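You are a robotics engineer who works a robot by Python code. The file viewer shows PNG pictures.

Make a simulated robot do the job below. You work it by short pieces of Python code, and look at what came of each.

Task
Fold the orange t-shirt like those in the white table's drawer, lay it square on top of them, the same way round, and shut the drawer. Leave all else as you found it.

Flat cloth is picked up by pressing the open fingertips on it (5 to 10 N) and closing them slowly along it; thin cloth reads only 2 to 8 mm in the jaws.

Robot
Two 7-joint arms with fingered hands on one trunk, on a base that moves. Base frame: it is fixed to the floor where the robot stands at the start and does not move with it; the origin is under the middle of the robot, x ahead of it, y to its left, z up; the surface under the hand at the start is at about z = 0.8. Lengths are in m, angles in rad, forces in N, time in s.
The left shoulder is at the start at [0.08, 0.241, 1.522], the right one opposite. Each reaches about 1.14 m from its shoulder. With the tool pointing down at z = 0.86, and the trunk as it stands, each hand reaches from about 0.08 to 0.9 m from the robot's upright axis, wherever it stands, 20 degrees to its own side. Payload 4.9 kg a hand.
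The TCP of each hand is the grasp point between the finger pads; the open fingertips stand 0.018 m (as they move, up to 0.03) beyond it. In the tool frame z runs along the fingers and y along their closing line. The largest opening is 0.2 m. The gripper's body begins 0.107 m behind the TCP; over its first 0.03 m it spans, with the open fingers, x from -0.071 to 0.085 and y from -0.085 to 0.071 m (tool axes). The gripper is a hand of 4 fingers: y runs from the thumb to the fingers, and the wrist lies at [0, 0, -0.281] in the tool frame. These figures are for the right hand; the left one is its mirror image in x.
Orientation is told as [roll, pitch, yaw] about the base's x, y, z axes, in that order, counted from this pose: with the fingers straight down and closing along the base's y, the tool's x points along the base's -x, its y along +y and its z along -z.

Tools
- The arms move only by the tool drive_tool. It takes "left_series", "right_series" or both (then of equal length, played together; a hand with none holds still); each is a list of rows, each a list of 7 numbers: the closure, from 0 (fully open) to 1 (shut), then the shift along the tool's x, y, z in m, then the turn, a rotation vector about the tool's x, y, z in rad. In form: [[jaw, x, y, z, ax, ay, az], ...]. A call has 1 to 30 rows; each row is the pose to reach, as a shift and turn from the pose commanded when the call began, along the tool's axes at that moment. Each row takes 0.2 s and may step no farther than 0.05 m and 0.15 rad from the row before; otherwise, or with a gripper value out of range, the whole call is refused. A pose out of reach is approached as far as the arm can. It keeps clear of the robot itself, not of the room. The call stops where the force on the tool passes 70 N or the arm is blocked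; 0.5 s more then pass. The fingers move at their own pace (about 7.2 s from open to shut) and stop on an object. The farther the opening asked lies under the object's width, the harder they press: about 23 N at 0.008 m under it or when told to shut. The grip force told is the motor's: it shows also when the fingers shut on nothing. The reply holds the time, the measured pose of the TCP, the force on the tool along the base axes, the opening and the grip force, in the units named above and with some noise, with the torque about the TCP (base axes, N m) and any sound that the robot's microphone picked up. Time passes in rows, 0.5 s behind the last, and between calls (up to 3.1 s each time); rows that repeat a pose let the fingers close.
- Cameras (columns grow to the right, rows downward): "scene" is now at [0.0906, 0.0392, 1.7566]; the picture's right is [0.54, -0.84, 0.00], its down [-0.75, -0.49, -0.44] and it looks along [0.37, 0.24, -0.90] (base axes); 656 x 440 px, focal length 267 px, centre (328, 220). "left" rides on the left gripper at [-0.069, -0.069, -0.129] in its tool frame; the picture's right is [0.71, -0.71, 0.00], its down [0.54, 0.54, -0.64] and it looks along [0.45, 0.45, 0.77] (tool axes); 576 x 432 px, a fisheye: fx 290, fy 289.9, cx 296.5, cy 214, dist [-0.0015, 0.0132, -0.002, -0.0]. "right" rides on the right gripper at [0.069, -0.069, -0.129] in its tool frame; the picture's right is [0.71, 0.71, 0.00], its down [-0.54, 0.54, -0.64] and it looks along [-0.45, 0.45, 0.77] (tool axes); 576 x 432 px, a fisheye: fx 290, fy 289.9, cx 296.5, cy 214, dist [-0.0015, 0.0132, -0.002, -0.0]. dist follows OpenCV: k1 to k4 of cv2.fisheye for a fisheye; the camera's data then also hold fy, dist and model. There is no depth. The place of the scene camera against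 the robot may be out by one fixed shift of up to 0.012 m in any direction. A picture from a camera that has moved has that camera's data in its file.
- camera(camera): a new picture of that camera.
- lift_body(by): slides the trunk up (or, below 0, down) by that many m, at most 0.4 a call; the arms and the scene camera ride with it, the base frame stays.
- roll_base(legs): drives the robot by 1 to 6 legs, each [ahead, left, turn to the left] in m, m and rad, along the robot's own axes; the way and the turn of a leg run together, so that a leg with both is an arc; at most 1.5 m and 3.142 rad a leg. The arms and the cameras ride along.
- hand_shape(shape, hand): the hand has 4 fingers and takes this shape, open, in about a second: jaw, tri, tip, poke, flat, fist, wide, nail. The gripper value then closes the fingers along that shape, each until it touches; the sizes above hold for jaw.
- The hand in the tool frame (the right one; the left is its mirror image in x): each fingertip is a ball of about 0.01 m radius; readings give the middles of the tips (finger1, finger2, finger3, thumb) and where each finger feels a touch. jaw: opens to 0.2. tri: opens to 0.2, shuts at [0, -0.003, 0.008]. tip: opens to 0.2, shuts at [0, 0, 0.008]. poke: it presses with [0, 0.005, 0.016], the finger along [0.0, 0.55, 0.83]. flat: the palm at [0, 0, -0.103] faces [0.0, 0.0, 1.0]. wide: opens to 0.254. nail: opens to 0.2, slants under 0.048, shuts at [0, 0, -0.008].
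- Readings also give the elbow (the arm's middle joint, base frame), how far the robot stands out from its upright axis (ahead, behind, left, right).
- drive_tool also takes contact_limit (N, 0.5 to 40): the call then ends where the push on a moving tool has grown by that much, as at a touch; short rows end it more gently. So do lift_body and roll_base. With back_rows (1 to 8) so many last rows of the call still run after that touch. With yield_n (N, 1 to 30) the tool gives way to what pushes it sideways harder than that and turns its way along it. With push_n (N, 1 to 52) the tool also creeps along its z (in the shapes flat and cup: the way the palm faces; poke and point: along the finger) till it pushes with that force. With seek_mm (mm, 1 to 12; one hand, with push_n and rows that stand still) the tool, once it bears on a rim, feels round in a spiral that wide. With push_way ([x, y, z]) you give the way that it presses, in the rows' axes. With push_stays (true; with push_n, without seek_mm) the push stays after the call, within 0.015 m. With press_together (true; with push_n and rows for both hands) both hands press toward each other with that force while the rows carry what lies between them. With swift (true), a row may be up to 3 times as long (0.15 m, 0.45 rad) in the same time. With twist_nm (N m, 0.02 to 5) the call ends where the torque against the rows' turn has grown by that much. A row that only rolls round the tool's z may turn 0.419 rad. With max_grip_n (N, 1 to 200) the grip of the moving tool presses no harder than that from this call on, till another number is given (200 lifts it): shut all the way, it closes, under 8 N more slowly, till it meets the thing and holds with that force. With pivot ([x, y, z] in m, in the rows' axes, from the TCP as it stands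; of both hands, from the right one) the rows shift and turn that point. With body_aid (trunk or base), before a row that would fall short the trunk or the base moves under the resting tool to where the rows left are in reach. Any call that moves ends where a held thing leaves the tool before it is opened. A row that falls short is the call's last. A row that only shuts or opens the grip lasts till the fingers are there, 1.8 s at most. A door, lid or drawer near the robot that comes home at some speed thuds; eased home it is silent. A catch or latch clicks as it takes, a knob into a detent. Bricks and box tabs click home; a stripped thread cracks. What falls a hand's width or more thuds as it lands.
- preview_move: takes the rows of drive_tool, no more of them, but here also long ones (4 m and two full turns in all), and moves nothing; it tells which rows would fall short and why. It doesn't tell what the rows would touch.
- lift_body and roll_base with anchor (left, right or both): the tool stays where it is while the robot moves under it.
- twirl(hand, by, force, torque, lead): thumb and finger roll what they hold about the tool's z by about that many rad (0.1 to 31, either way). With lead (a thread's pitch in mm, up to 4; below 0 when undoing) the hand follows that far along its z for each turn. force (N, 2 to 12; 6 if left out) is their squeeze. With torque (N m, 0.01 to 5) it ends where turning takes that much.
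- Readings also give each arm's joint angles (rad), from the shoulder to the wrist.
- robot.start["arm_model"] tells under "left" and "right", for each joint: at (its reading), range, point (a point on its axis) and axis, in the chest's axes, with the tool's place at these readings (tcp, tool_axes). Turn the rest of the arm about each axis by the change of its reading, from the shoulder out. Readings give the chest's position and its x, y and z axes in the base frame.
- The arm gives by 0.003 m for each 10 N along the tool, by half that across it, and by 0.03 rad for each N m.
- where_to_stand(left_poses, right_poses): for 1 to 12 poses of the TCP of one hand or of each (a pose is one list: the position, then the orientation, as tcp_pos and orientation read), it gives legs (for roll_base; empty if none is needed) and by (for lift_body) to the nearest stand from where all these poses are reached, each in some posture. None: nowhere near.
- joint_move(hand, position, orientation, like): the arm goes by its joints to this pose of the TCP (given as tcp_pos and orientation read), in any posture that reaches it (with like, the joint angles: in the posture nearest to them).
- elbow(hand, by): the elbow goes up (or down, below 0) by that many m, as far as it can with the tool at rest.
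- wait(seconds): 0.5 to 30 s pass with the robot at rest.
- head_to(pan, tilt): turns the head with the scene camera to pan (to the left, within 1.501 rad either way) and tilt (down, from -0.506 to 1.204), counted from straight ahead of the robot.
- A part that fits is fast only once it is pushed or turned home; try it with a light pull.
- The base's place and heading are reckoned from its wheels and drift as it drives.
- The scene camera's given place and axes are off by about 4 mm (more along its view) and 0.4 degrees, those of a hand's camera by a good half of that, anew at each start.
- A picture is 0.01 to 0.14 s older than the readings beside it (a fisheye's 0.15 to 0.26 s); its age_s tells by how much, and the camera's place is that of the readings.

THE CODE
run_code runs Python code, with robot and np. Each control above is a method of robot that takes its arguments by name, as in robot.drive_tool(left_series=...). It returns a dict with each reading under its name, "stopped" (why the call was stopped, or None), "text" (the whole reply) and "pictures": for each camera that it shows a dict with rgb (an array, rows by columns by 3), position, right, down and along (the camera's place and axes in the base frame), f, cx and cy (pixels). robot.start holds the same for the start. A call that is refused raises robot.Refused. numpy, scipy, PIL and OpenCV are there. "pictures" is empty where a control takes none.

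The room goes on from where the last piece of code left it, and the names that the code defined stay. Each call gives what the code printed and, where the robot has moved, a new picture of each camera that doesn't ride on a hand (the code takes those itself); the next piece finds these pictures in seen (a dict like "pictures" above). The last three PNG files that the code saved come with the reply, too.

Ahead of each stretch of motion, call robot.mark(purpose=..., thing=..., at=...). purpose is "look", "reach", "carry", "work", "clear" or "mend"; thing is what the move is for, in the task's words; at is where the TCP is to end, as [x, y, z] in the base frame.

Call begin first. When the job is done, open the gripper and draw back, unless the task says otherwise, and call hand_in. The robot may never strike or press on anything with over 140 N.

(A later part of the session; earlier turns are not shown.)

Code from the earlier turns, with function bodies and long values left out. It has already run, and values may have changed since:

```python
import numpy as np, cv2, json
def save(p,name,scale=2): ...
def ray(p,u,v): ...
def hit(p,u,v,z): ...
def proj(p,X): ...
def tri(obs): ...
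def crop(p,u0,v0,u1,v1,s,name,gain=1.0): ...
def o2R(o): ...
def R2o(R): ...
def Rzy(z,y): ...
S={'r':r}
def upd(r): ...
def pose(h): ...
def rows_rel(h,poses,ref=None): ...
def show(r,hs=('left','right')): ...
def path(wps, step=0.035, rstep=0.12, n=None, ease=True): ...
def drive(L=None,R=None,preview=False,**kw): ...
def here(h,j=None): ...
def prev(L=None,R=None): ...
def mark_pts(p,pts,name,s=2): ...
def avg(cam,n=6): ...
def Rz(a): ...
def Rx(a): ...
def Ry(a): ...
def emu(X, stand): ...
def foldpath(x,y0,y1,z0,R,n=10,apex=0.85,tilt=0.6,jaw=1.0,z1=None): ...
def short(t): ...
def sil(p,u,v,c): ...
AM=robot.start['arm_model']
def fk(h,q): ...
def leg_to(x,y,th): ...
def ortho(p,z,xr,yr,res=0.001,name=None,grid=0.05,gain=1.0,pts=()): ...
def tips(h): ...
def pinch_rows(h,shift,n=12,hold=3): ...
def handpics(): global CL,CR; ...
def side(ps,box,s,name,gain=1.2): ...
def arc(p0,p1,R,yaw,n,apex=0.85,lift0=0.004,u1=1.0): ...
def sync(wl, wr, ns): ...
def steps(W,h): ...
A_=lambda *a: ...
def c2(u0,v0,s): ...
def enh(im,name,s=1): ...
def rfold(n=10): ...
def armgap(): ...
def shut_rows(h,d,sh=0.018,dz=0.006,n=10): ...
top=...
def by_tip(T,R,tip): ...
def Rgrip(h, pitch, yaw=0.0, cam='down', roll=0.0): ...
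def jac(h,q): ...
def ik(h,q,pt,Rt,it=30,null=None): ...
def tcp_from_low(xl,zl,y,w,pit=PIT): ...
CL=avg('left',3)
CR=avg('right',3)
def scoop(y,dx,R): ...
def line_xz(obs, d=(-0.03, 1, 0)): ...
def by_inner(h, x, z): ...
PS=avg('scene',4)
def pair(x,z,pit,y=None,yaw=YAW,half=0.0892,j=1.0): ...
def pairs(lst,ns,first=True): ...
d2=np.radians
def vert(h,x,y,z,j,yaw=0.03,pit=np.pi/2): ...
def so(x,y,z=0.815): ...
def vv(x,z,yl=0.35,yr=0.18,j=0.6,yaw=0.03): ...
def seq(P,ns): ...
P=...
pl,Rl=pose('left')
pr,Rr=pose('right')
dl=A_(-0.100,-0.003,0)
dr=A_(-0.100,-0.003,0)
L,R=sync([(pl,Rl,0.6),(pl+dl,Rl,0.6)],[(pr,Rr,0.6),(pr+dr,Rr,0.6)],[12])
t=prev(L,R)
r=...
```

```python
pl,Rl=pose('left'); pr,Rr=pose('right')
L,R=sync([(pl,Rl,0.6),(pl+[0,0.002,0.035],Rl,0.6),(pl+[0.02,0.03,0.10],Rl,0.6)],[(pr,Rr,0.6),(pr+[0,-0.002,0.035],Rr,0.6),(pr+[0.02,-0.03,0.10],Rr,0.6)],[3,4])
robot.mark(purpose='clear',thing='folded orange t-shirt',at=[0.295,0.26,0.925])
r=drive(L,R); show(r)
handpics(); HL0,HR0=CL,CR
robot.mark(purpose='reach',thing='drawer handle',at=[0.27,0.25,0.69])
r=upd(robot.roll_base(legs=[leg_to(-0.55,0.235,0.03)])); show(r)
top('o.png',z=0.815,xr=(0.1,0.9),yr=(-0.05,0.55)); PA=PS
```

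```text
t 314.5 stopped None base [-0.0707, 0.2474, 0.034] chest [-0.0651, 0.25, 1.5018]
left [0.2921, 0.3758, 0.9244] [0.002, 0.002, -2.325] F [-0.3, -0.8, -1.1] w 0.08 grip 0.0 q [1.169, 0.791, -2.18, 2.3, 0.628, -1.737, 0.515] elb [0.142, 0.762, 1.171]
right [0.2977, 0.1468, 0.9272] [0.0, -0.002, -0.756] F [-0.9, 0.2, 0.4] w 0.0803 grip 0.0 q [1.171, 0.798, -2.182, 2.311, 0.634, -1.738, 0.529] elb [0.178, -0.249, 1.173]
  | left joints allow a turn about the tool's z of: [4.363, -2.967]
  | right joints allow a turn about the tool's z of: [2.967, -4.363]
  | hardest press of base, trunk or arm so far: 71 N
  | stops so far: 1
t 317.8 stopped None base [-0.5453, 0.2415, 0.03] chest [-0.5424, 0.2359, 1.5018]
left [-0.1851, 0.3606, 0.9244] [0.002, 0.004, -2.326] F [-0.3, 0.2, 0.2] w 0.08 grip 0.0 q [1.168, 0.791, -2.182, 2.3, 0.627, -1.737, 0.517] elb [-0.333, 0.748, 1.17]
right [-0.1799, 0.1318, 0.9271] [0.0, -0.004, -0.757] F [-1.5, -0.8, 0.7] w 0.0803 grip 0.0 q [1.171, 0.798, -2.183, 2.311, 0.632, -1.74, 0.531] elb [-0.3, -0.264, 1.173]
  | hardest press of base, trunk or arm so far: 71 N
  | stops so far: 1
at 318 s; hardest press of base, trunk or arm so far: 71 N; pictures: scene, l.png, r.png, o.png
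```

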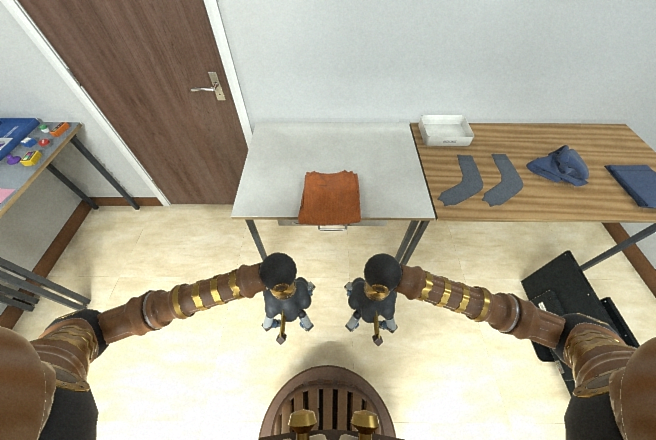

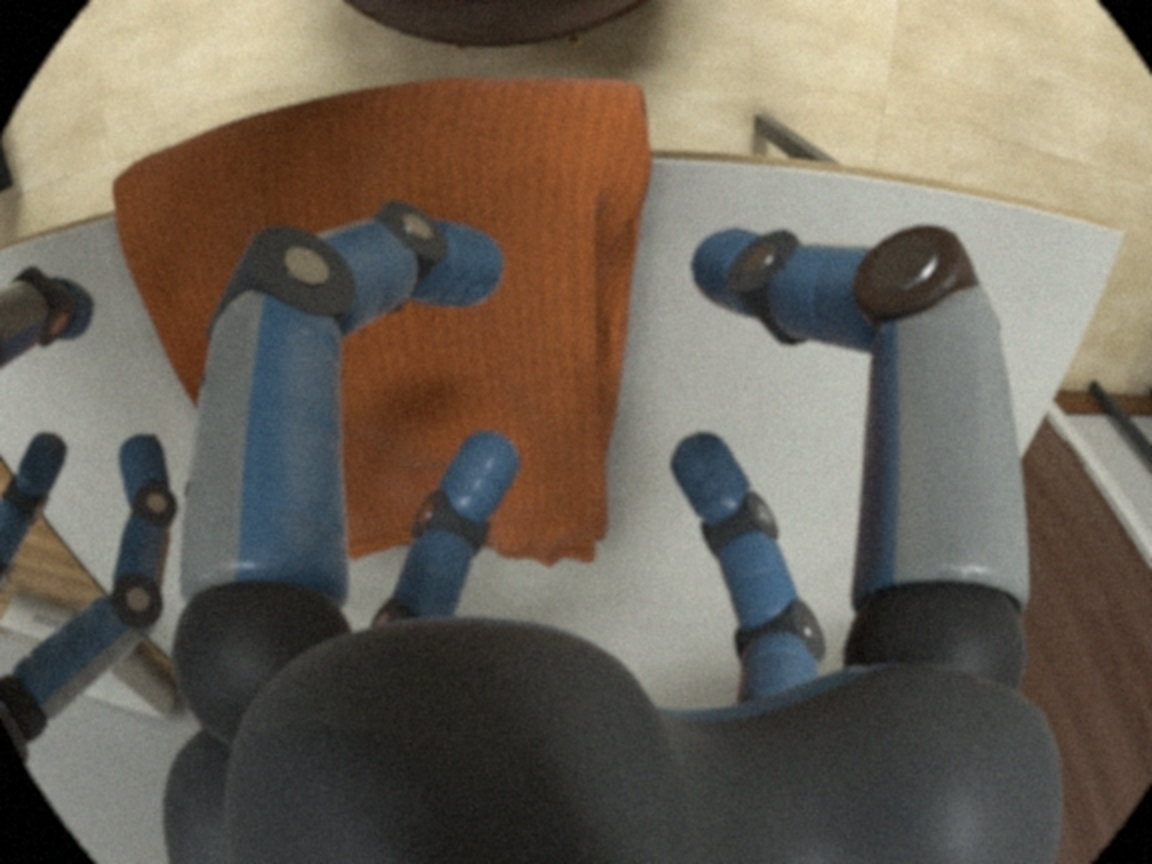

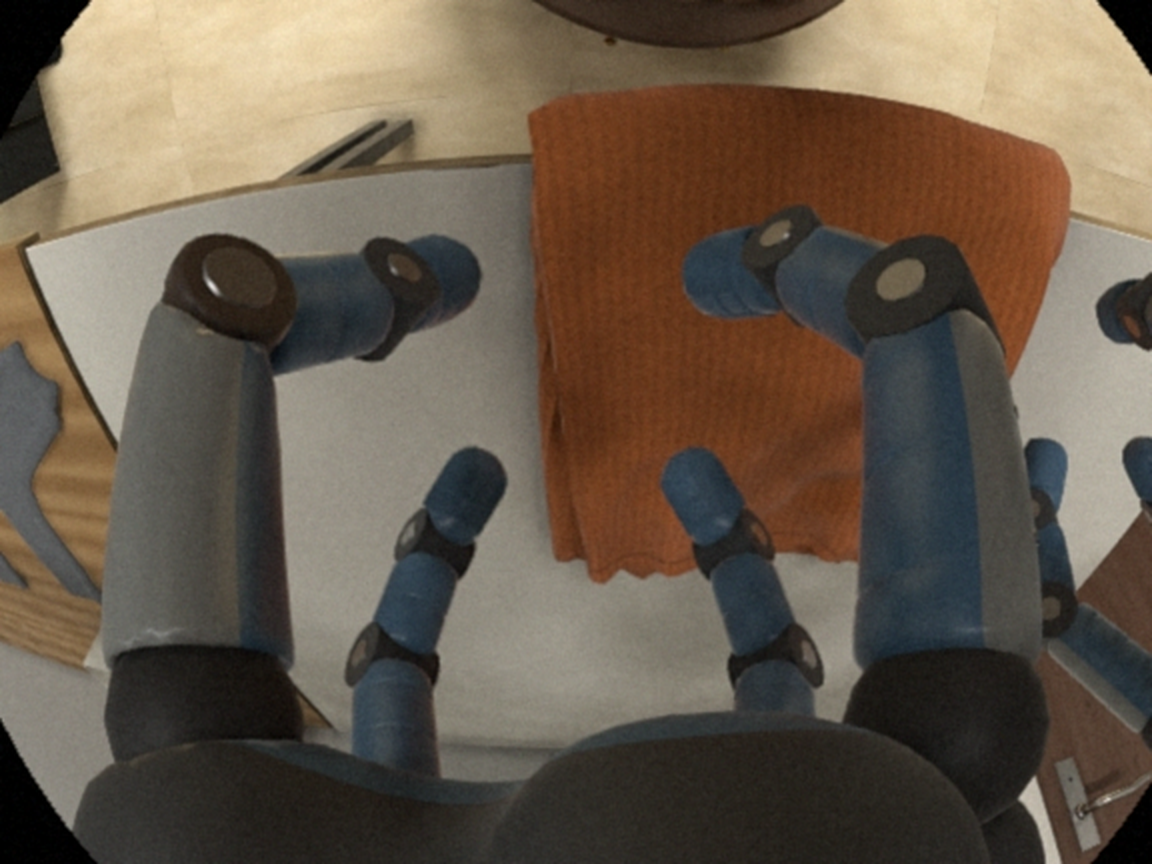

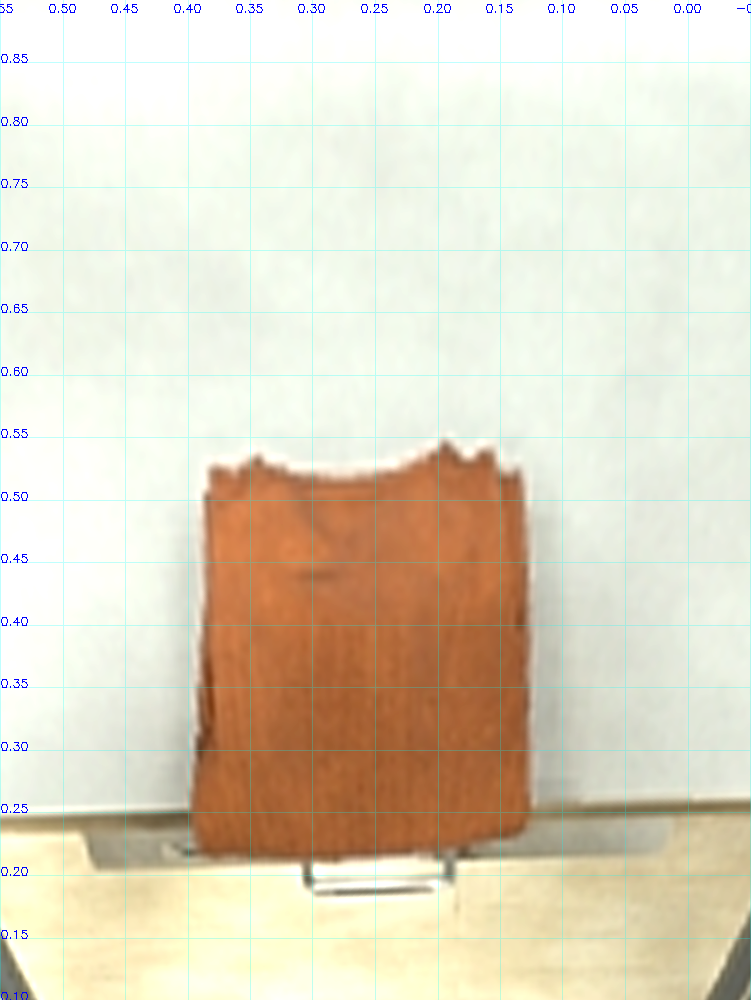

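```python
print('Lcorner',tri([(HL0,641/2,87/2),(HR0,1060/2,156/2)]),'Rcorner',tri([(HL0,116/2,182/2),(HR0,533/2,115/2)]))
r=upd(robot.lift_body(by=-0.25)); show(r)
top('o.png',z=0.691,xr=(0.1,0.5),yr=(-0.05,0.55),res=0.0006); PB=PS
side([PB],(270,150,390,230),9,'s.png',gain=1.1)
```

```text
Lcorner (array([0.22138137, 0.39401475, 0.79624956]), [array([ 0. , -0.3]), array([-0. ,  0.2])]) Rcorner (array([0.24189166, 0.11910847, 0.80103655]), [array([-0.1, -0.3]), array([0.1, 0.4])])
t 321.2 stopped None base [-0.5453, 0.2415, 0.03] chest [-0.5419, 0.2359, 1.2512]
left [-0.1845, 0.3606, 0.6754] [0.002, 0.002, -2.326] F [-0.5, 0.6, 1.4] w 0.08 grip 0.0 q [1.168, 0.791, -2.176, 2.304, 0.628, -1.74, 0.517] elb [-0.332, 0.747, 0.92]
right [-0.1789, 0.1318, 0.678] [0.0, -0.002, -0.757] F [-0.3, -0.1, 0.8] w 0.0803 grip 0.1 q [1.171, 0.798, -2.178, 2.313, 0.635, -1.744, 0.529] elb [-0.3, -0.264, 0.922]
  | hardest press of base, trunk or arm so far: 71 N
  | stops so far: 1
at 321 s; hardest press of base, trunk or arm so far: 71 N; pictures: scene, o.png, s.png
```

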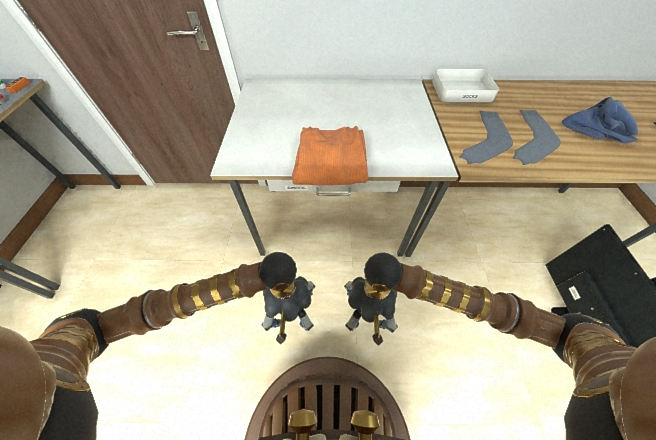

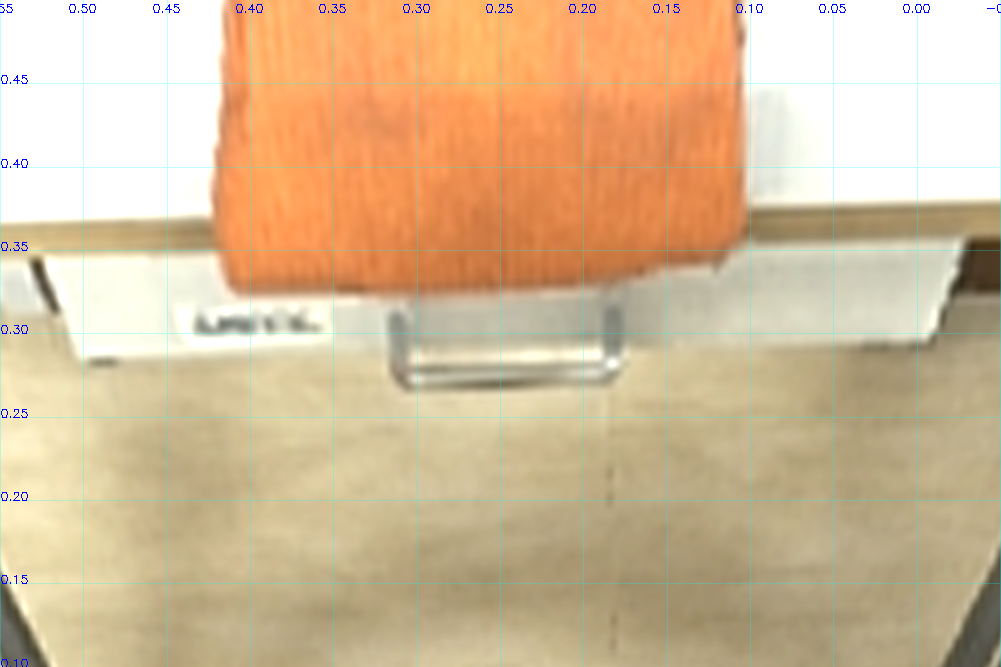

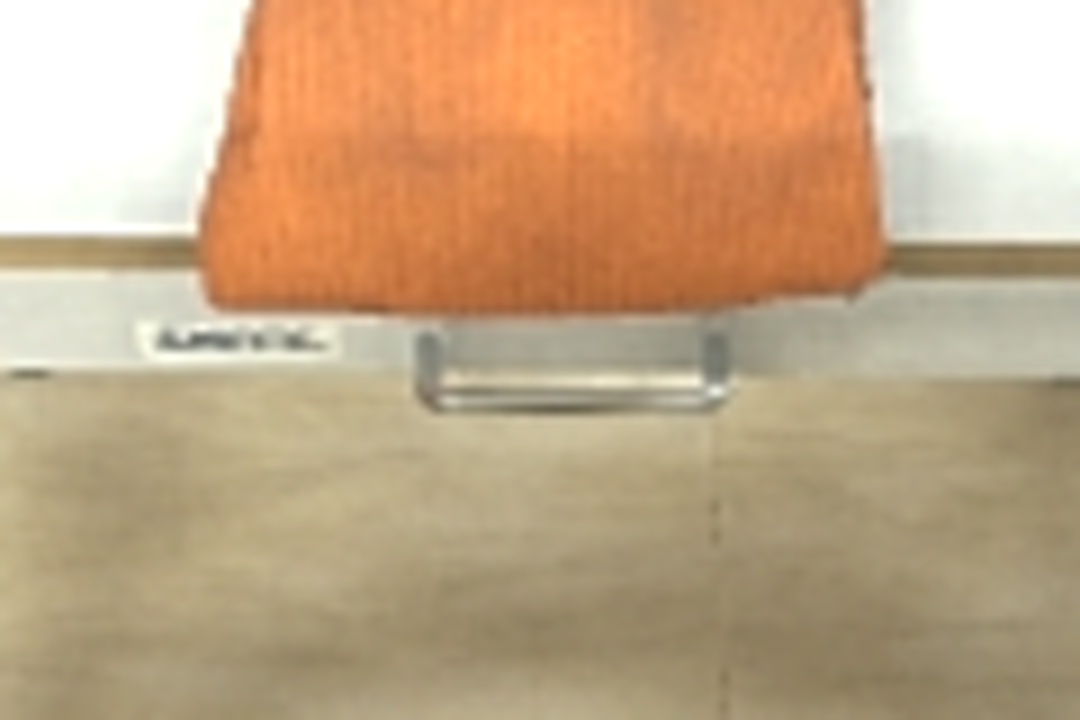

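```python
RH=Rgrip('right',0.12,0.03)
wl=[here('left'),(A_(-0.08,0.47,0.80),Rgrip('left',0.95,-0.03),0.6),(A_(0.10,0.54,0.91),Rgrip('left',0.35,-0.11),0.6)]
wr=[here('right'),(A_(0.0,0.19,0.685),Rgrip('right',0.8,0.03),0.66),(A_(0.205,0.244,0.697),RH,0.70)]
L,R=sync(wl,wr,[8,9])
print(steps(L,'left'),steps(R,'right'))
pull=[(A_(0.27-d,0.246-0.025*d,0.691),RH,1.0) for d in (0,0.1,0.2,0.3,0.4,0.45)]
t=prev(L+[L[-1]]*6,R+pull); print(t.split('fingertips')[0])
```

```text
(np.float64(0.033), 0.078) (np.float64(0.031), 0.096)
left hand would fall short: row 7, 8, 9 (row 7: joint 4 at its end (1 is at the shoulder); short by 0.005 m and 0.017 rad; another posture of the arm reaches the last pose; with body_aid the robot looks for a place from which the rows are in reach)
left
at 321 s; hardest press of base, trunk or arm so far: 71 N; pictures: scene
```

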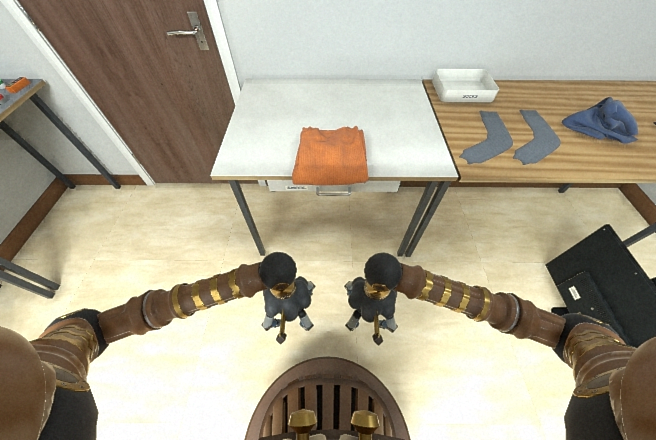

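```python
wl=[here('left'),(A_(0.0,0.48,0.745),Rgrip('left',0.95,-0.03),0.6),(A_(0.17,0.55,0.88),Rgrip('left',0.35,-0.05),0.6)]
L,R=sync(wl,wr,[8,9])
print(steps(L,'left'),steps(R,'right'))
t=prev(L+[L[-1]]*6,R+pull); print(t.split('fingertips')[0])
if t.startswith('every'):
    r=drive(L,R); show(r); print(armgap()); handpics()
```

```text
(np.float64(0.038), 0.078) (np.float64(0.031), 0.096)
every row is in reach
left 
t 325.8 stopped None base [-0.5453, 0.2415, 0.03] chest [-0.5411, 0.2374, 1.252]
left [0.17, 0.5494, 0.8792] [1.092, 0.728, -1.951] F [-3.2, -0.6, 0.5] w 0.08 grip 0.0 q [1.447, 1.0, -2.0, 2.178, -0.202, -0.84, 0.419] elb [-0.402, 0.841, 0.996]
right [0.2049, 0.2435, 0.6959] [1.396, -0.78, -1.416] F [0.2, -3.4, -4.7] w 0.0597 grip 0.0 q [0.625, 0.688, -2.0, 1.497, -0.904, -1.22, 1.087] elb [-0.212, -0.122, 0.896]
  | left joints allow a turn about the tool's z of: [4.538, -3.665]
  | right joints allow a turn about the tool's z of: [2.269, -4.712]
  | hardest press of base, trunk or arm so far: 71 N
  | stops so far: 1
0.355
at 326 s; hardest press of base, trunk or arm so far: 71 N; pictures: scene, l.png, r.png
```

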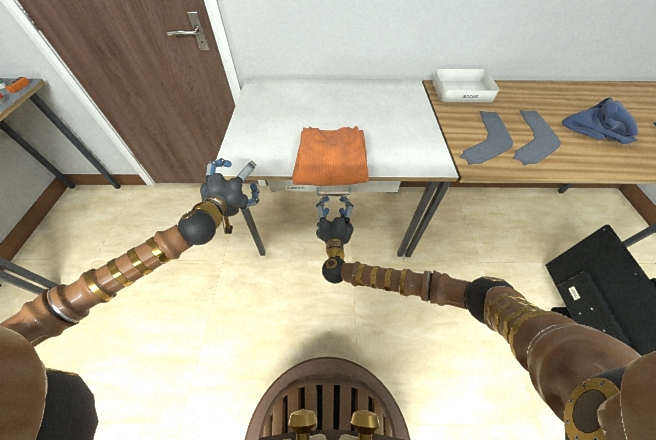

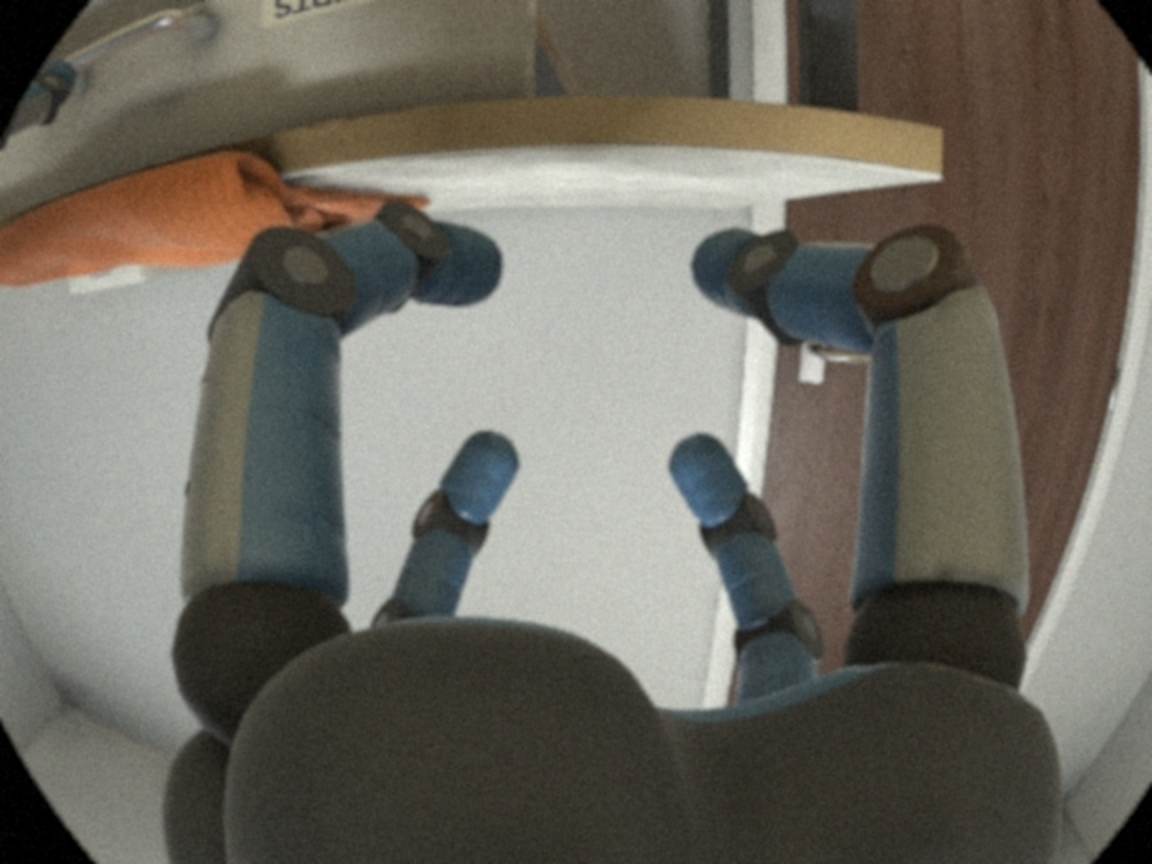

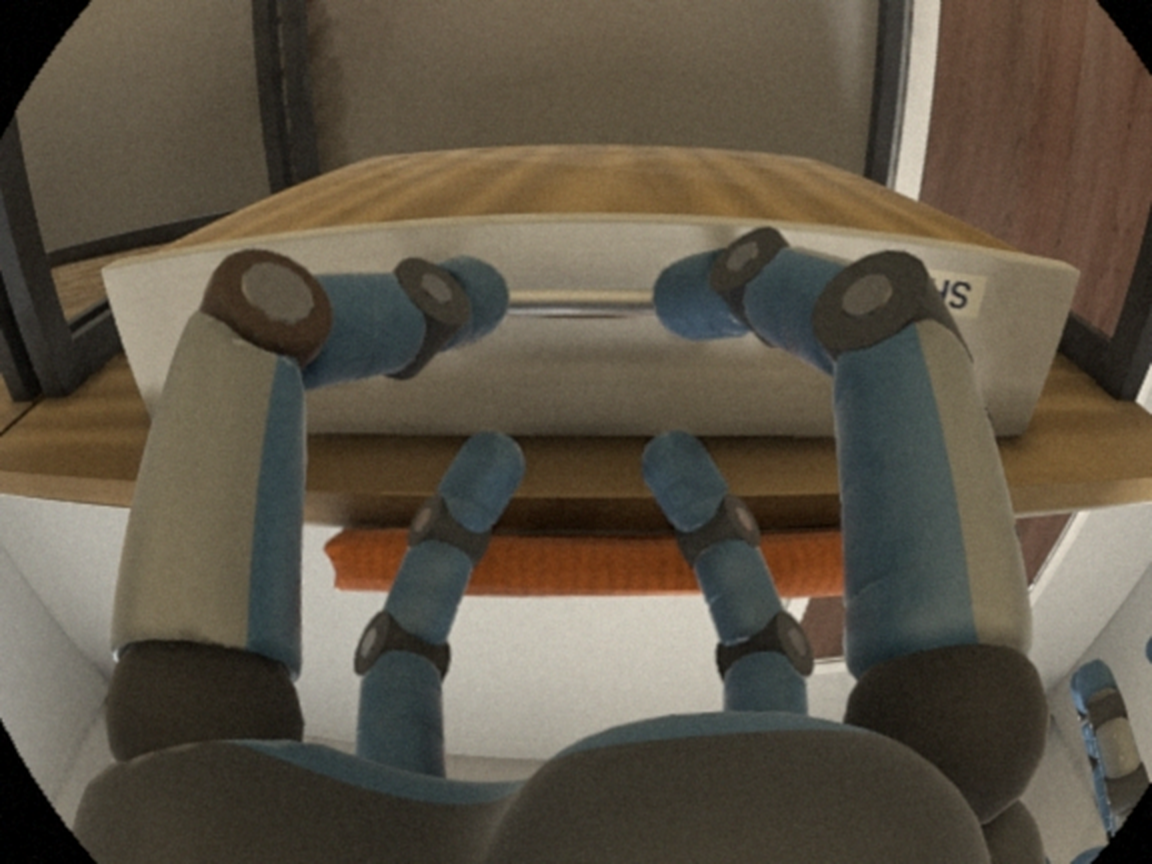

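```python
u=proj(PB,[0.272,0.246,0.691])
print('bar',line_xz([(CR,580,305),(PB,u[0]*2,u[1]*2)]),line_xz([(CR,580,305),(CL,135,37)]))
print('edge bottom',line_xz([(CR,580,497),(CL,600,96)]),'edge top',line_xz([(CR,290,523),(CL,600,146)]))
print('front top',line_xz([(CR,580,436),(CL,450,101)]))
print('Lfold',tri([(HL0,641/2,87/2),(CL,235/2,152/2)]))
for v in (221,):
    d=ray(CR,290,v/2); print(np.array(CR['position'])+d*(0.30-CR['position'][0])/d[0])
```

```text
bar [0.2701 0.693 ] [0.2708 0.6933]
edge bottom [0.26   0.7774] edge top [0.2596 0.7985]
front top [0.2935 0.7677]
Lfold (array([0.22391992, 0.396483  , 0.78817454]), [array([2. , 1.7]), array([-2.6, -0.1])])
[0.3        0.24116265 0.66705172]
at 326 s; hardest press of base, trunk or arm so far: 71 N; pictures: none, as the robot has not moved
```

```python
G=A_(0.274,0.246,0.6945)
W=path([here('right',0.70),(A_(0.255,0.2455,0.695),RH,0.70),(G,RH,0.72)],n=6)+[(G,RH,1.0)]*2
r=drive(None,W,max_grip_n=15); show(r,('right',)); print(np.round(tips('right'),4))
CR=robot.camera(camera='right')['pictures']['right']; save(CR,'r.png')
```

```text
t 330.0 stopped None base [-0.5452, 0.2415, 0.03] chest [-0.5399, 0.2376, 1.2521]
right [0.2745, 0.2458, 0.694] [1.408, -0.782, -1.428] F [3.0, -2.8, -2.4] w 0.017 grip 13.6 q [0.485, 0.731, -1.868, 1.319, -0.871, -1.127, 1.157] elb [-0.18, -0.093, 0.911]
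  | left_mean force: [-2.96, -1.17, 0.86]
  | right_mean force: [2.08, -1.37, -2.01]
  | right_touch: [[0.0133, 0.0023, 0.0009], -, -, [-0.0063, -0.019, -0.003]]
  | right joints allow a turn about the tool's z of: [2.094, -4.712]
  | hardest press of base, trunk or arm so far: 71 N
  | stops so far: 1
[[0.2794 0.2554 0.6807]
 [0.2811 0.2533 0.6968]
 [0.2826 0.238  0.6965]
 [0.279  0.2326 0.679 ]]
at 330 s; hardest press of base, trunk or arm so far: 71 N; pictures: scene, r.png
```

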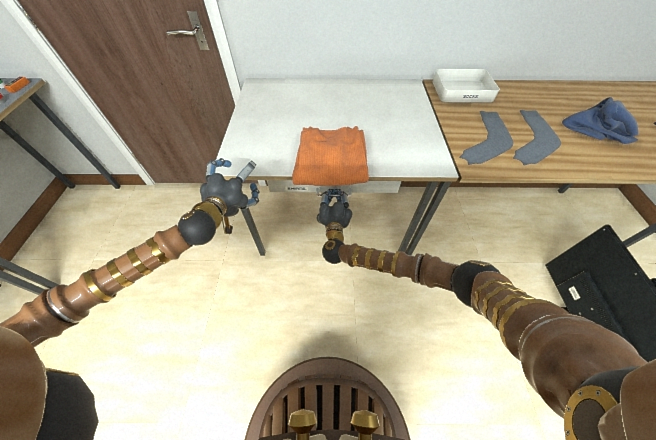

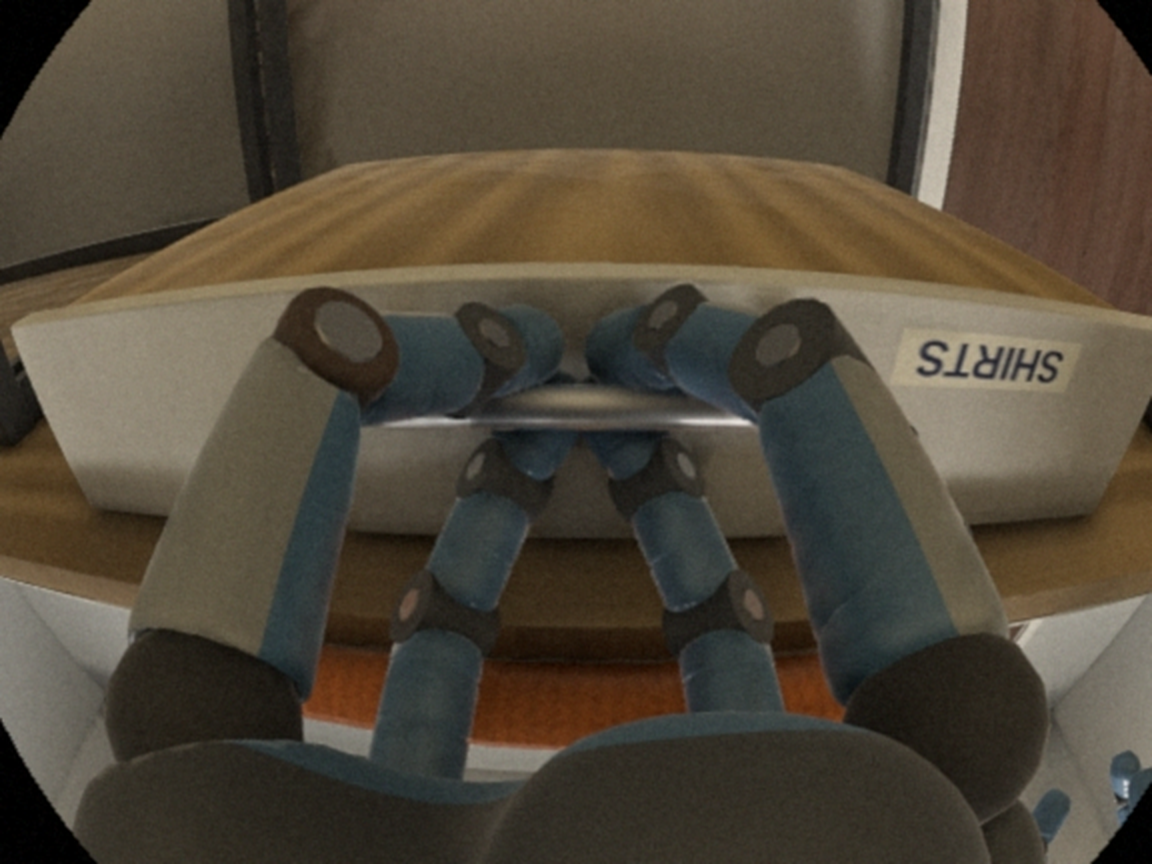

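```python
p0,R0h=pose('right'); dv=A_(-1,-0.022,0)
robot.mark(purpose='work',thing='drawer (pull open)',at=list(p0+dv*0.42))
W=path([(p0,R0h,1.0),(p0+dv*0.37,R0h,1.0)],n=18)
r=drive(None,W,yield_n=10,max_grip_n=200); show(r,('right',))
if not r['stopped']:
    p1,R1h=pose('right')
    W=path([(p1,R1h,1.0),(p1+dv*0.06,R1h,1.0)],n=14,ease=False)
    r=drive(None,W,contact_limit=9); show(r,('right',))
top('o.png',z=0.71,xr=(-0.25,0.4),yr=(-0.1,0.6),res=0.0007)
```

```text
t 334.5 stopped None base [-0.5453, 0.2415, 0.03] chest [-0.5413, 0.2372, 1.2521]
right [-0.0957, 0.2375, 0.6939] [1.412, -0.782, -1.426] F [2.9, -1.8, -3.9] w 0.0147 grip 23.4 q [0.62, 0.689, -2.587, 1.864, -0.981, -1.909, 1.145] elb [-0.232, -0.127, 0.885]
  | right_touch: [-, -, -, [-0.0007, -0.0135, 0.0007]]
  | right joints allow a turn about the tool's z of: [1.745, -4.189]
  | hardest press of base, trunk or arm so far: 71 N
  | stops so far: 1
t 335.4 stopped None base [-0.5453, 0.2414, 0.03] chest [-0.541, 0.2372, 1.2521]
right [-0.0999, 0.2384, 0.6943] [1.414, -0.782, -1.436] F [3.7, -6.5, -3.5] w 0.0145 grip 23.7 q [0.482, 0.735, -2.567, 1.861, -0.883, -2.014, 1.211] elb [-0.201, -0.101, 0.897]
  | right_touch: [-, -, -, [-0.0019, -0.0147, 0.0003]]
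  | right hand out of reach, approached as far as the arm can: row 2 (row 2: joint 3, 6 at its end (1 is at the shoulder); short by 0.005 m and 0.0 rad)
  | right joints allow a turn about the tool's z of: [1.745, -4.189]
  | hardest press of base, trunk or arm so far: 71 N
  | stops so far: 1
at 335 s; hardest press of base, trunk or arm so far: 71 N; pictures: scene, o.png
```

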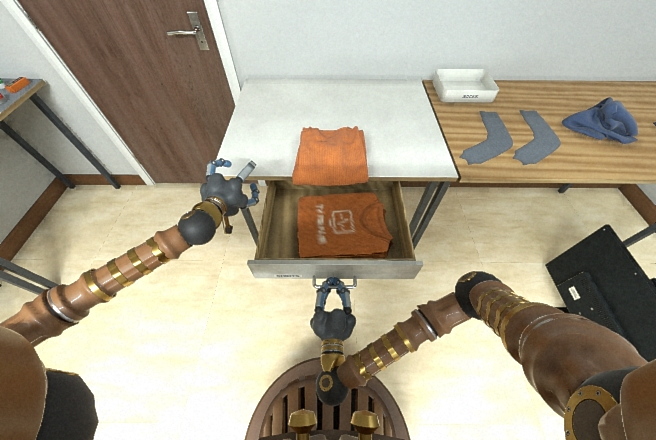

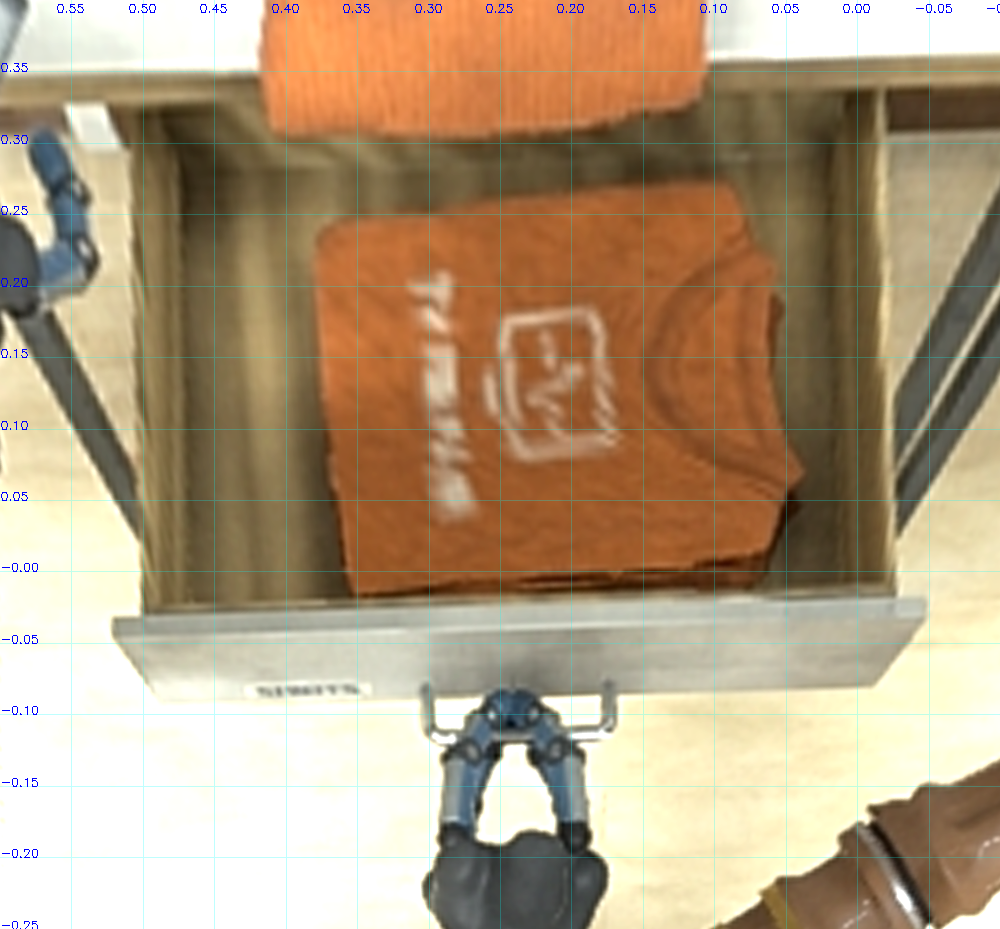

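```python
r=upd(robot.roll_base(legs=[[-0.07,0.0005,0]],contact_limit=9)); show(r,('right',))
top('o.png',z=0.71,xr=(-0.25,0.4),yr=(-0.1,0.6),res=0.0007)
```

```text
t 338.0 stopped stopped in leg 1: the force on the tool changed by as much as was asked; the commanded pose now lies on the row's line, as far along as the tool got base [-0.5831, 0.2333, 0.032] chest [-0.5811, 0.2366, 1.2522]
right [-0.1372, 0.2372, 0.6936] [1.417, -0.782, -1.438] F [2.3, 1.9, -1.2] w 0.0143 grip 22.7 q [0.483, 0.737, -2.567, 1.857, -0.881, -2.007, 1.216] elb [-0.24, -0.103, 0.898]
  | hardest press of base, trunk or arm so far: 71 N
  | stops so far: 1
  | stopped in leg 1: the force on the tool changed by as much as was asked; the commanded pose now lies on the row's line, as far along as the tool got
at 338 s; hardest press of base, trunk or arm so far: 71 N; pictures: scene, o.png
```

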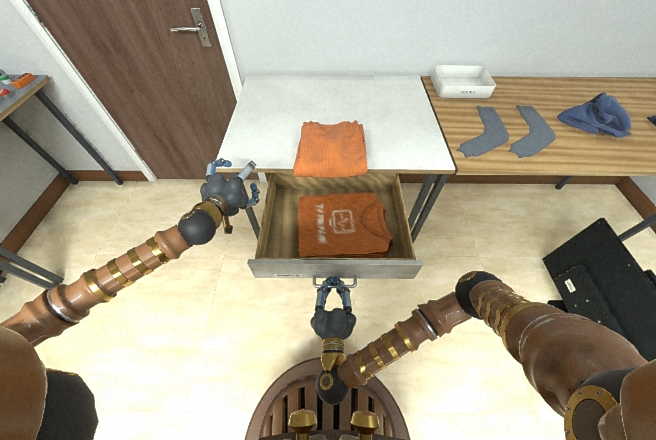

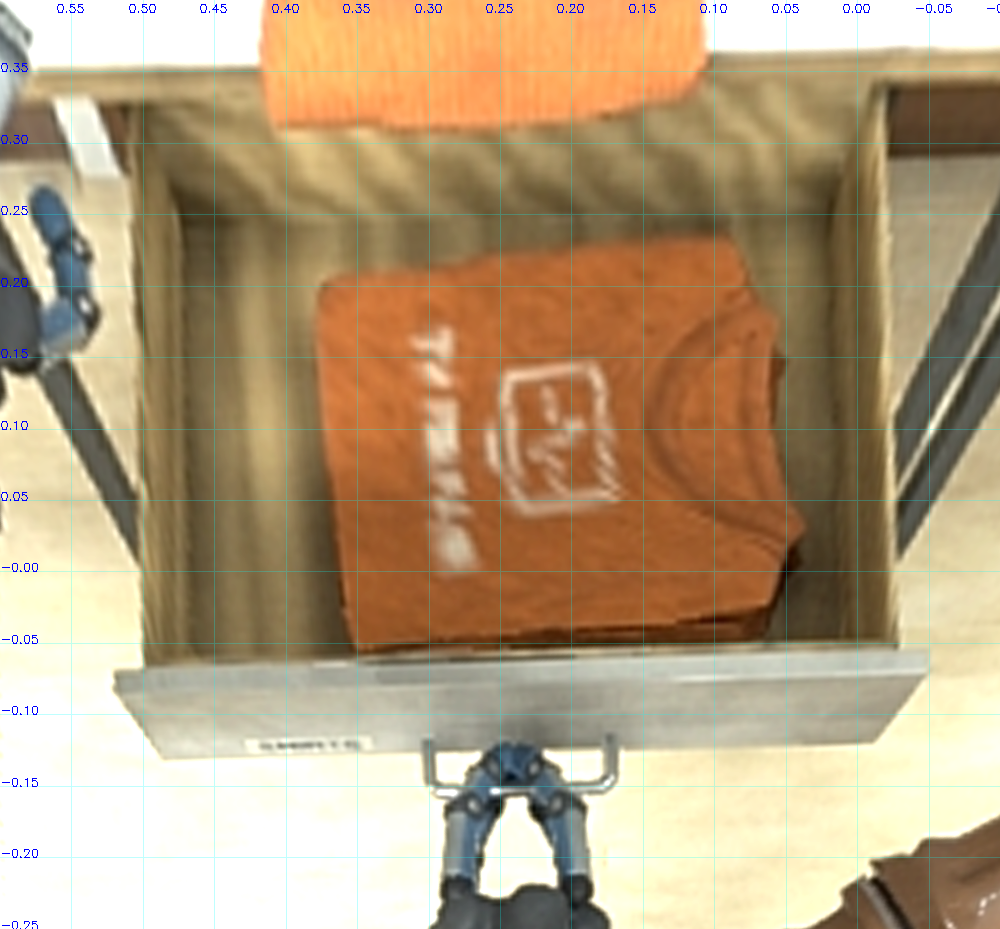

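```python
PD=PS
p0,R0h=pose('right')
HALF=0.0825
Pp=pair(x=0.165,z=0.835,pit=0.35,y=0.257,half=HALF,j=0.5)
wr=[(p0,R0h,0.72),(p0,R0h,0.72),(p0+[-0.028,0,0.002],Rgrip('right',0.42,0.03),0.72),(A_(-0.172,0.225,0.775),Rgrip('right',0.68,0.06),0.66),(A_(-0.12,0.20,0.868),Rgrip('right',0.75,0.12),0.6),(A_(0.03,0.18,0.882),Rgrip('right',0.55,0.17),0.53),Pp[1]]
pl=here('left')
wl=[pl,pl,pl,pl,(A_(0.165,0.52,0.885),pl[1],0.58),(A_(0.16,0.42,0.872),Rgrip('left',0.35,-0.1),0.53),Pp[0]]
L,R=sync(wl,wr,[6,4,4,4,5,6])
print(steps(L,'left'),steps(R,'right'))
t=prev(L,R); print(t.split('fingertips')[0])
```

```text
(np.float64(0.023), 0.01) (np.float64(0.034), 0.078)
right hand would fall short: row 17, 18, 19 (row 17: joint 4 at its end (1 is at the shoulder); short by 0.016 m and 0.017 rad; another posture of the arm reaches the last pose; with body_aid the robot looks for a place from which the rows are in reach)
left 
at 338 s; hardest press of base, trunk or arm so far: 71 N; pictures: scene
```

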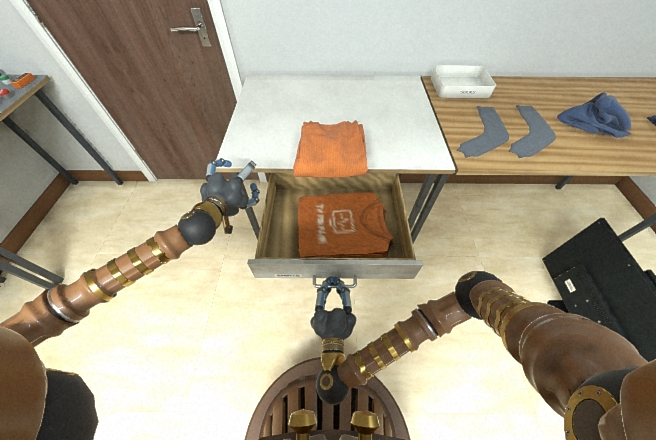

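```python
LAYYAW=d2(96.3); E=A_(np.cos(LAYYAW),np.sin(LAYYAW),0); FE=A_(0.073,0.364,0)
def laypose(s,z,pit,j=1.0,dx=0.0,yaw=None):
    c=FE+E*s+A_(dx,0,0); return pair(x=c[0],y=c[1],z=z,pit=d2(pit),yaw=LAYYAW if yaw is None else yaw,half=HALF,j=j)
LP=[laypose(-0.335,1.10,80),laypose(-0.335,1.02,84),laypose(-0.235,0.928,95),laypose(-0.135,0.836,110),laypose(-0.037,0.745,123),laypose(-0.005,0.80,120)]
RNG=np.array(AM['left']['range']); RNGR=np.array(AM['right']['range'])
_,_,pts,_=fk('left',S['r']['left_joint angles']); LU=np.linalg.norm(pts[3]-pts[1]); LF=np.linalg.norm(pts[5]-pts[3]); print(LU,LF,RNGR.tolist())
def geo(h,p,R,st,sw):
    Q=Rz(-st[2]); p=Q@(p-A_(st[0],st[1],st[3])); z=Q@R[:,2]; sg=1 if h=='left' else -1
    Sh=A_(0.08,0.24*sg,0); W=p-0.281*z; d=W-Sh; D=np.linalg.norm(d); u=d/D
    if D>LU+LF-0.015: return None
    a=(LU**2-LF**2+D**2)/(2*D); rr=np.sqrt(max(LU**2-a*a,0))
    dn=A_(0,0,-1)-u*(-u[2]); dn/=np.linalg.norm(dn); out=np.cross(u,dn)*sg
    El=Sh+a*u+rr*(np.cos(sw)*dn+np.sin(sw)*out)
    f=(W-El)/LF
    return dict(D=D,bend=np.arccos(f@z),k=[Sh,El,W,p])
def seg(k): return np.vstack([np.linspace(a,b,10) for a,b in zip(k,k[1:])])
res=[]
for bx,by in [(-0.10,-0.30),(-0.2,-0.30),(-0.3,-0.25),(-0.38,-0.15),(-0.42,-0.05),(-0.42,0.05),(-0.43,0.15),(-0.45,0.3)]:
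  for th in np.radians([10,25,40,55,70,85]):
    for cz in (1.35,1.42,1.5,1.58):
        st=(bx,by,th,cz); best=None
        for swl in (0.6,0.9,1.2,1.5):
          for swr in (0.6,0.9,1.2,1.5):
            m=[]
            for pl_,pr_ in LP[1:]:
                a=geo('left',pl_[0],pl_[1],st,swl); b=geo('right',pr_[0],pr_[1],st,swr)
                if a is None or b is None: m=None; break
                gap=np.linalg.norm(seg(a['k'])[:23,None]-seg(b['k'])[None,:23],axis=2).min()
                m.append((max(a['bend'],b['bend']),min(a['D'],b['D']),max(a['D'],b['D']),gap,min(a['k'][1][0],b['k'][1][0])))
            if m is None: break
            m=np.array(m); sc=min((2.0-m[:,0].max())/0.3,(m[:,1].min()-0.29)/0.08,(LU+LF-m[:,2].max())/0.06,(m[:,3].min()-0.12)/0.08)
            if best is None or sc>best[0]: best=(round(sc,2),bx,by,round(np.degrees(th)),cz,swl,swr,np.round([m[:,0].max(),m[:,1].min(),m[:,2].max(),m[:,3].min()],3).tolist())
          else: continue
          break
        if best: res.append(best)
for b in sorted(res,reverse=True)[:25]: print(b)
```

```text
0.44914708954926014 0.41489745470678047 [[-1.8675, 1.8675], [-1.15192, 2.16421], [-2.56563, 2.56563], [0.03491, 2.56563], [-2.86234, 2.86234], [-2.00713, 2.00713], [-3.00197, 3.00197]]
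(np.float64(0.94), -0.42, 0.05, 70, 1.5, 1.2, 1.5, [1.59, 0.448, 0.806, 0.195])
(np.float64(0.94), -0.43, 0.15, 40, 1.5, 1.2, 1.5, [1.64, 0.489, 0.807, 0.195])
(np.float64(0.86), -0.43, 0.15, 25, 1.42, 1.5, 1.5, [1.688, 0.505, 0.812, 0.203])
(np.float64(0.83), -0.42, 0.05, 55, 1.5, 1.5, 1.5, [1.584, 0.458, 0.814, 0.214])
(np.float64(0.78), -0.42, -0.05, 70, 1.42, 1.5, 1.5, [1.689, 0.423, 0.796, 0.183])
(np.float64(0.77), -0.38, -0.15, 70, 1.35, 1.5, 1.5, [1.77, 0.401, 0.808, 0.195])
(np.float64(0.75), -0.42, 0.05, 40, 1.42, 1.5, 1.5, [1.687, 0.463, 0.819, 0.212])
(np.float64(0.75), -0.42, -0.05, 55, 1.35, 1.5, 1.5, [1.775, 0.434, 0.801, 0.198])
(np.float64(0.75), -0.43, 0.15, 40, 1.42, 1.5, 1.5, [1.698, 0.462, 0.758, 0.18])
(np.float64(0.74), -0.43, 0.15, 55, 1.5, 1.5, 1.5, [1.593, 0.469, 0.76, 0.18])
(np.float64(0.73), -0.42, 0.05, 40, 1.35, 1.5, 1.5, [1.78, 0.45, 0.784, 0.19])
(np.float64(0.72), -0.43, 0.15, 55, 1.58, 1.5, 1.5, [1.473, 0.509, 0.817, 0.178])
(np.float64(0.72), -0.43, 0.15, 25, 1.35, 1.5, 1.5, [1.783, 0.492, 0.776, 0.199])
(np.float64(0.68), -0.42, 0.05, 55, 1.42, 1.5, 1.5, [1.692, 0.428, 0.765, 0.175])
(np.float64(0.51), -0.43, 0.15, 10, 1.35, 1.5, 1.5, [1.761, 0.44, 0.833, 0.2])
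(np.float64(0.48), -0.43, 0.15, 40, 1.35, 1.5, 1.5, [1.787, 0.449, 0.719, 0.158])
(np.float64(0.47), -0.42, -0.05, 55, 1.42, 1.5, 1.5, [1.682, 0.448, 0.836, 0.22])
(np.float64(0.46), -0.42, -0.05, 70, 1.35, 1.2, 1.5, [1.788, 0.408, 0.76, 0.156])
(np.float64(0.45), -0.43, 0.15, 55, 1.42, 1.5, 1.5, [1.7, 0.441, 0.707, 0.156])
(np.float64(0.39), -0.38, -0.15, 85, 1.35, 1.2, 1.5, [1.77, 0.384, 0.841, 0.153])
(np.float64(0.39), -0.45, 0.3, 10, 1.35, 1.5, 1.5, [1.786, 0.472, 0.753, 0.152])
(np.float64(0.38), -0.42, 0.05, 70, 1.42, 0.9, 1.5, [1.857, 0.418, 0.757, 0.15])
(np.float64(0.38), -0.43, 0.15, 70, 1.5, 1.5, 1.5, [1.597, 0.473, 0.787, 0.151])
(np.float64(0.37), -0.38, -0.15, 70, 1.42, 0.9, 1.2, [1.882, 0.416, 0.842, 0.216])
(np.float64(0.37), -0.43, 0.15, 70, 1.58, 0.6, 1.5, [1.626, 0.513, 0.842, 0.15])
at 338 s; hardest press of base, trunk or arm so far: 71 N; pictures: none, as the robot has not moved
```

```python
wr=[(p0,R0h,0.72),(p0,R0h,0.72),(p0+[-0.028,0,0.002],Rgrip('right',0.40,0.03),0.72),(p0+[-0.036,-0.004,0.02],Rgrip('right',0.52,0.05),0.68)]
_,R=sync(wr,wr,[6,4,3])
Pp=pair(x=0.165,z=0.835,pit=0.35,y=0.257,half=HALF,j=0.5)
b=S['r']['robot x, y, heading']; st=(b[0],b[1],b[2],1.252+0.22)
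R2=path([(R[-1][0]+[0,0,0.22],R[-1][1],0.68),(A_(0.02,0.19,0.89),Rgrip('right',0.45,0.15),0.55),Pp[1]],n=8)
L2=path([(pose('left')[0]+[0,0,0.22],pose('left')[1],0.6),(A_(0.15,0.42,0.93),Rgrip('left',0.35,-0.1),0.55),Pp[0]],n=8)
t=prev([here('left')]*len(R)+emu(L2,st),R+emu(R2,st)); print(t.split('fingertips')[0])
if t.startswith('every'):
    robot.mark(purpose='clear',thing='drawer handle',at=[-0.173,0.233,0.934])
    r=drive(None,R); show(r,('right',))
    if not r['stopped']:
        r=upd(robot.lift_body(by=0.22)); show(r)
    top('o.png',z=0.71,xr=(-0.25,0.4),yr=(-0.1,0.6),res=0.0007); PE=PS
```

```text
every row is in reach
left 
t 341.9 stopped None base [-0.5831, 0.2333, 0.032] chest [-0.5815, 0.2363, 1.2518]
right [-0.1739, 0.2334, 0.7138] [0.894, -0.656, -1.061] F [0.2, 0.7, 1.0] w 0.064 grip 0.0 q [0.649, 0.784, -2.536, 2.206, -0.585, -1.911, 1.054] elb [-0.246, -0.153, 0.911]
  | right joints allow a turn about the tool's z of: [1.92, -4.189]
  | hardest press of base, trunk or arm so far: 71 N
  | stops so far: 1
t 345.1 stopped None base [-0.5831, 0.2333, 0.032] chest [-0.5808, 0.2368, 1.4727]
left [0.131, 0.5489, 1.0986] [1.091, 0.728, -1.953] F [1.6, 0.2, -0.3] w 0.08 grip 0.1 q [1.447, 0.997, -2.0, 2.173, -0.202, -0.838, 0.417] elb [-0.442, 0.839, 1.215]
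right [-0.1737, 0.2339, 0.9338] [0.89, -0.66, -1.059] F [-0.1, 1.3, -1.3] w 0.0643 grip 0.0 q [0.648, 0.782, -2.536, 2.203, -0.585, -1.913, 1.052] elb [-0.2461, -0.152, 1.131]
  | hardest press of base, trunk or arm so far: 71 N
  | stops so far: 1
at 345 s; hardest press of base, trunk or arm so far: 71 N; pictures: scene, o.png
```

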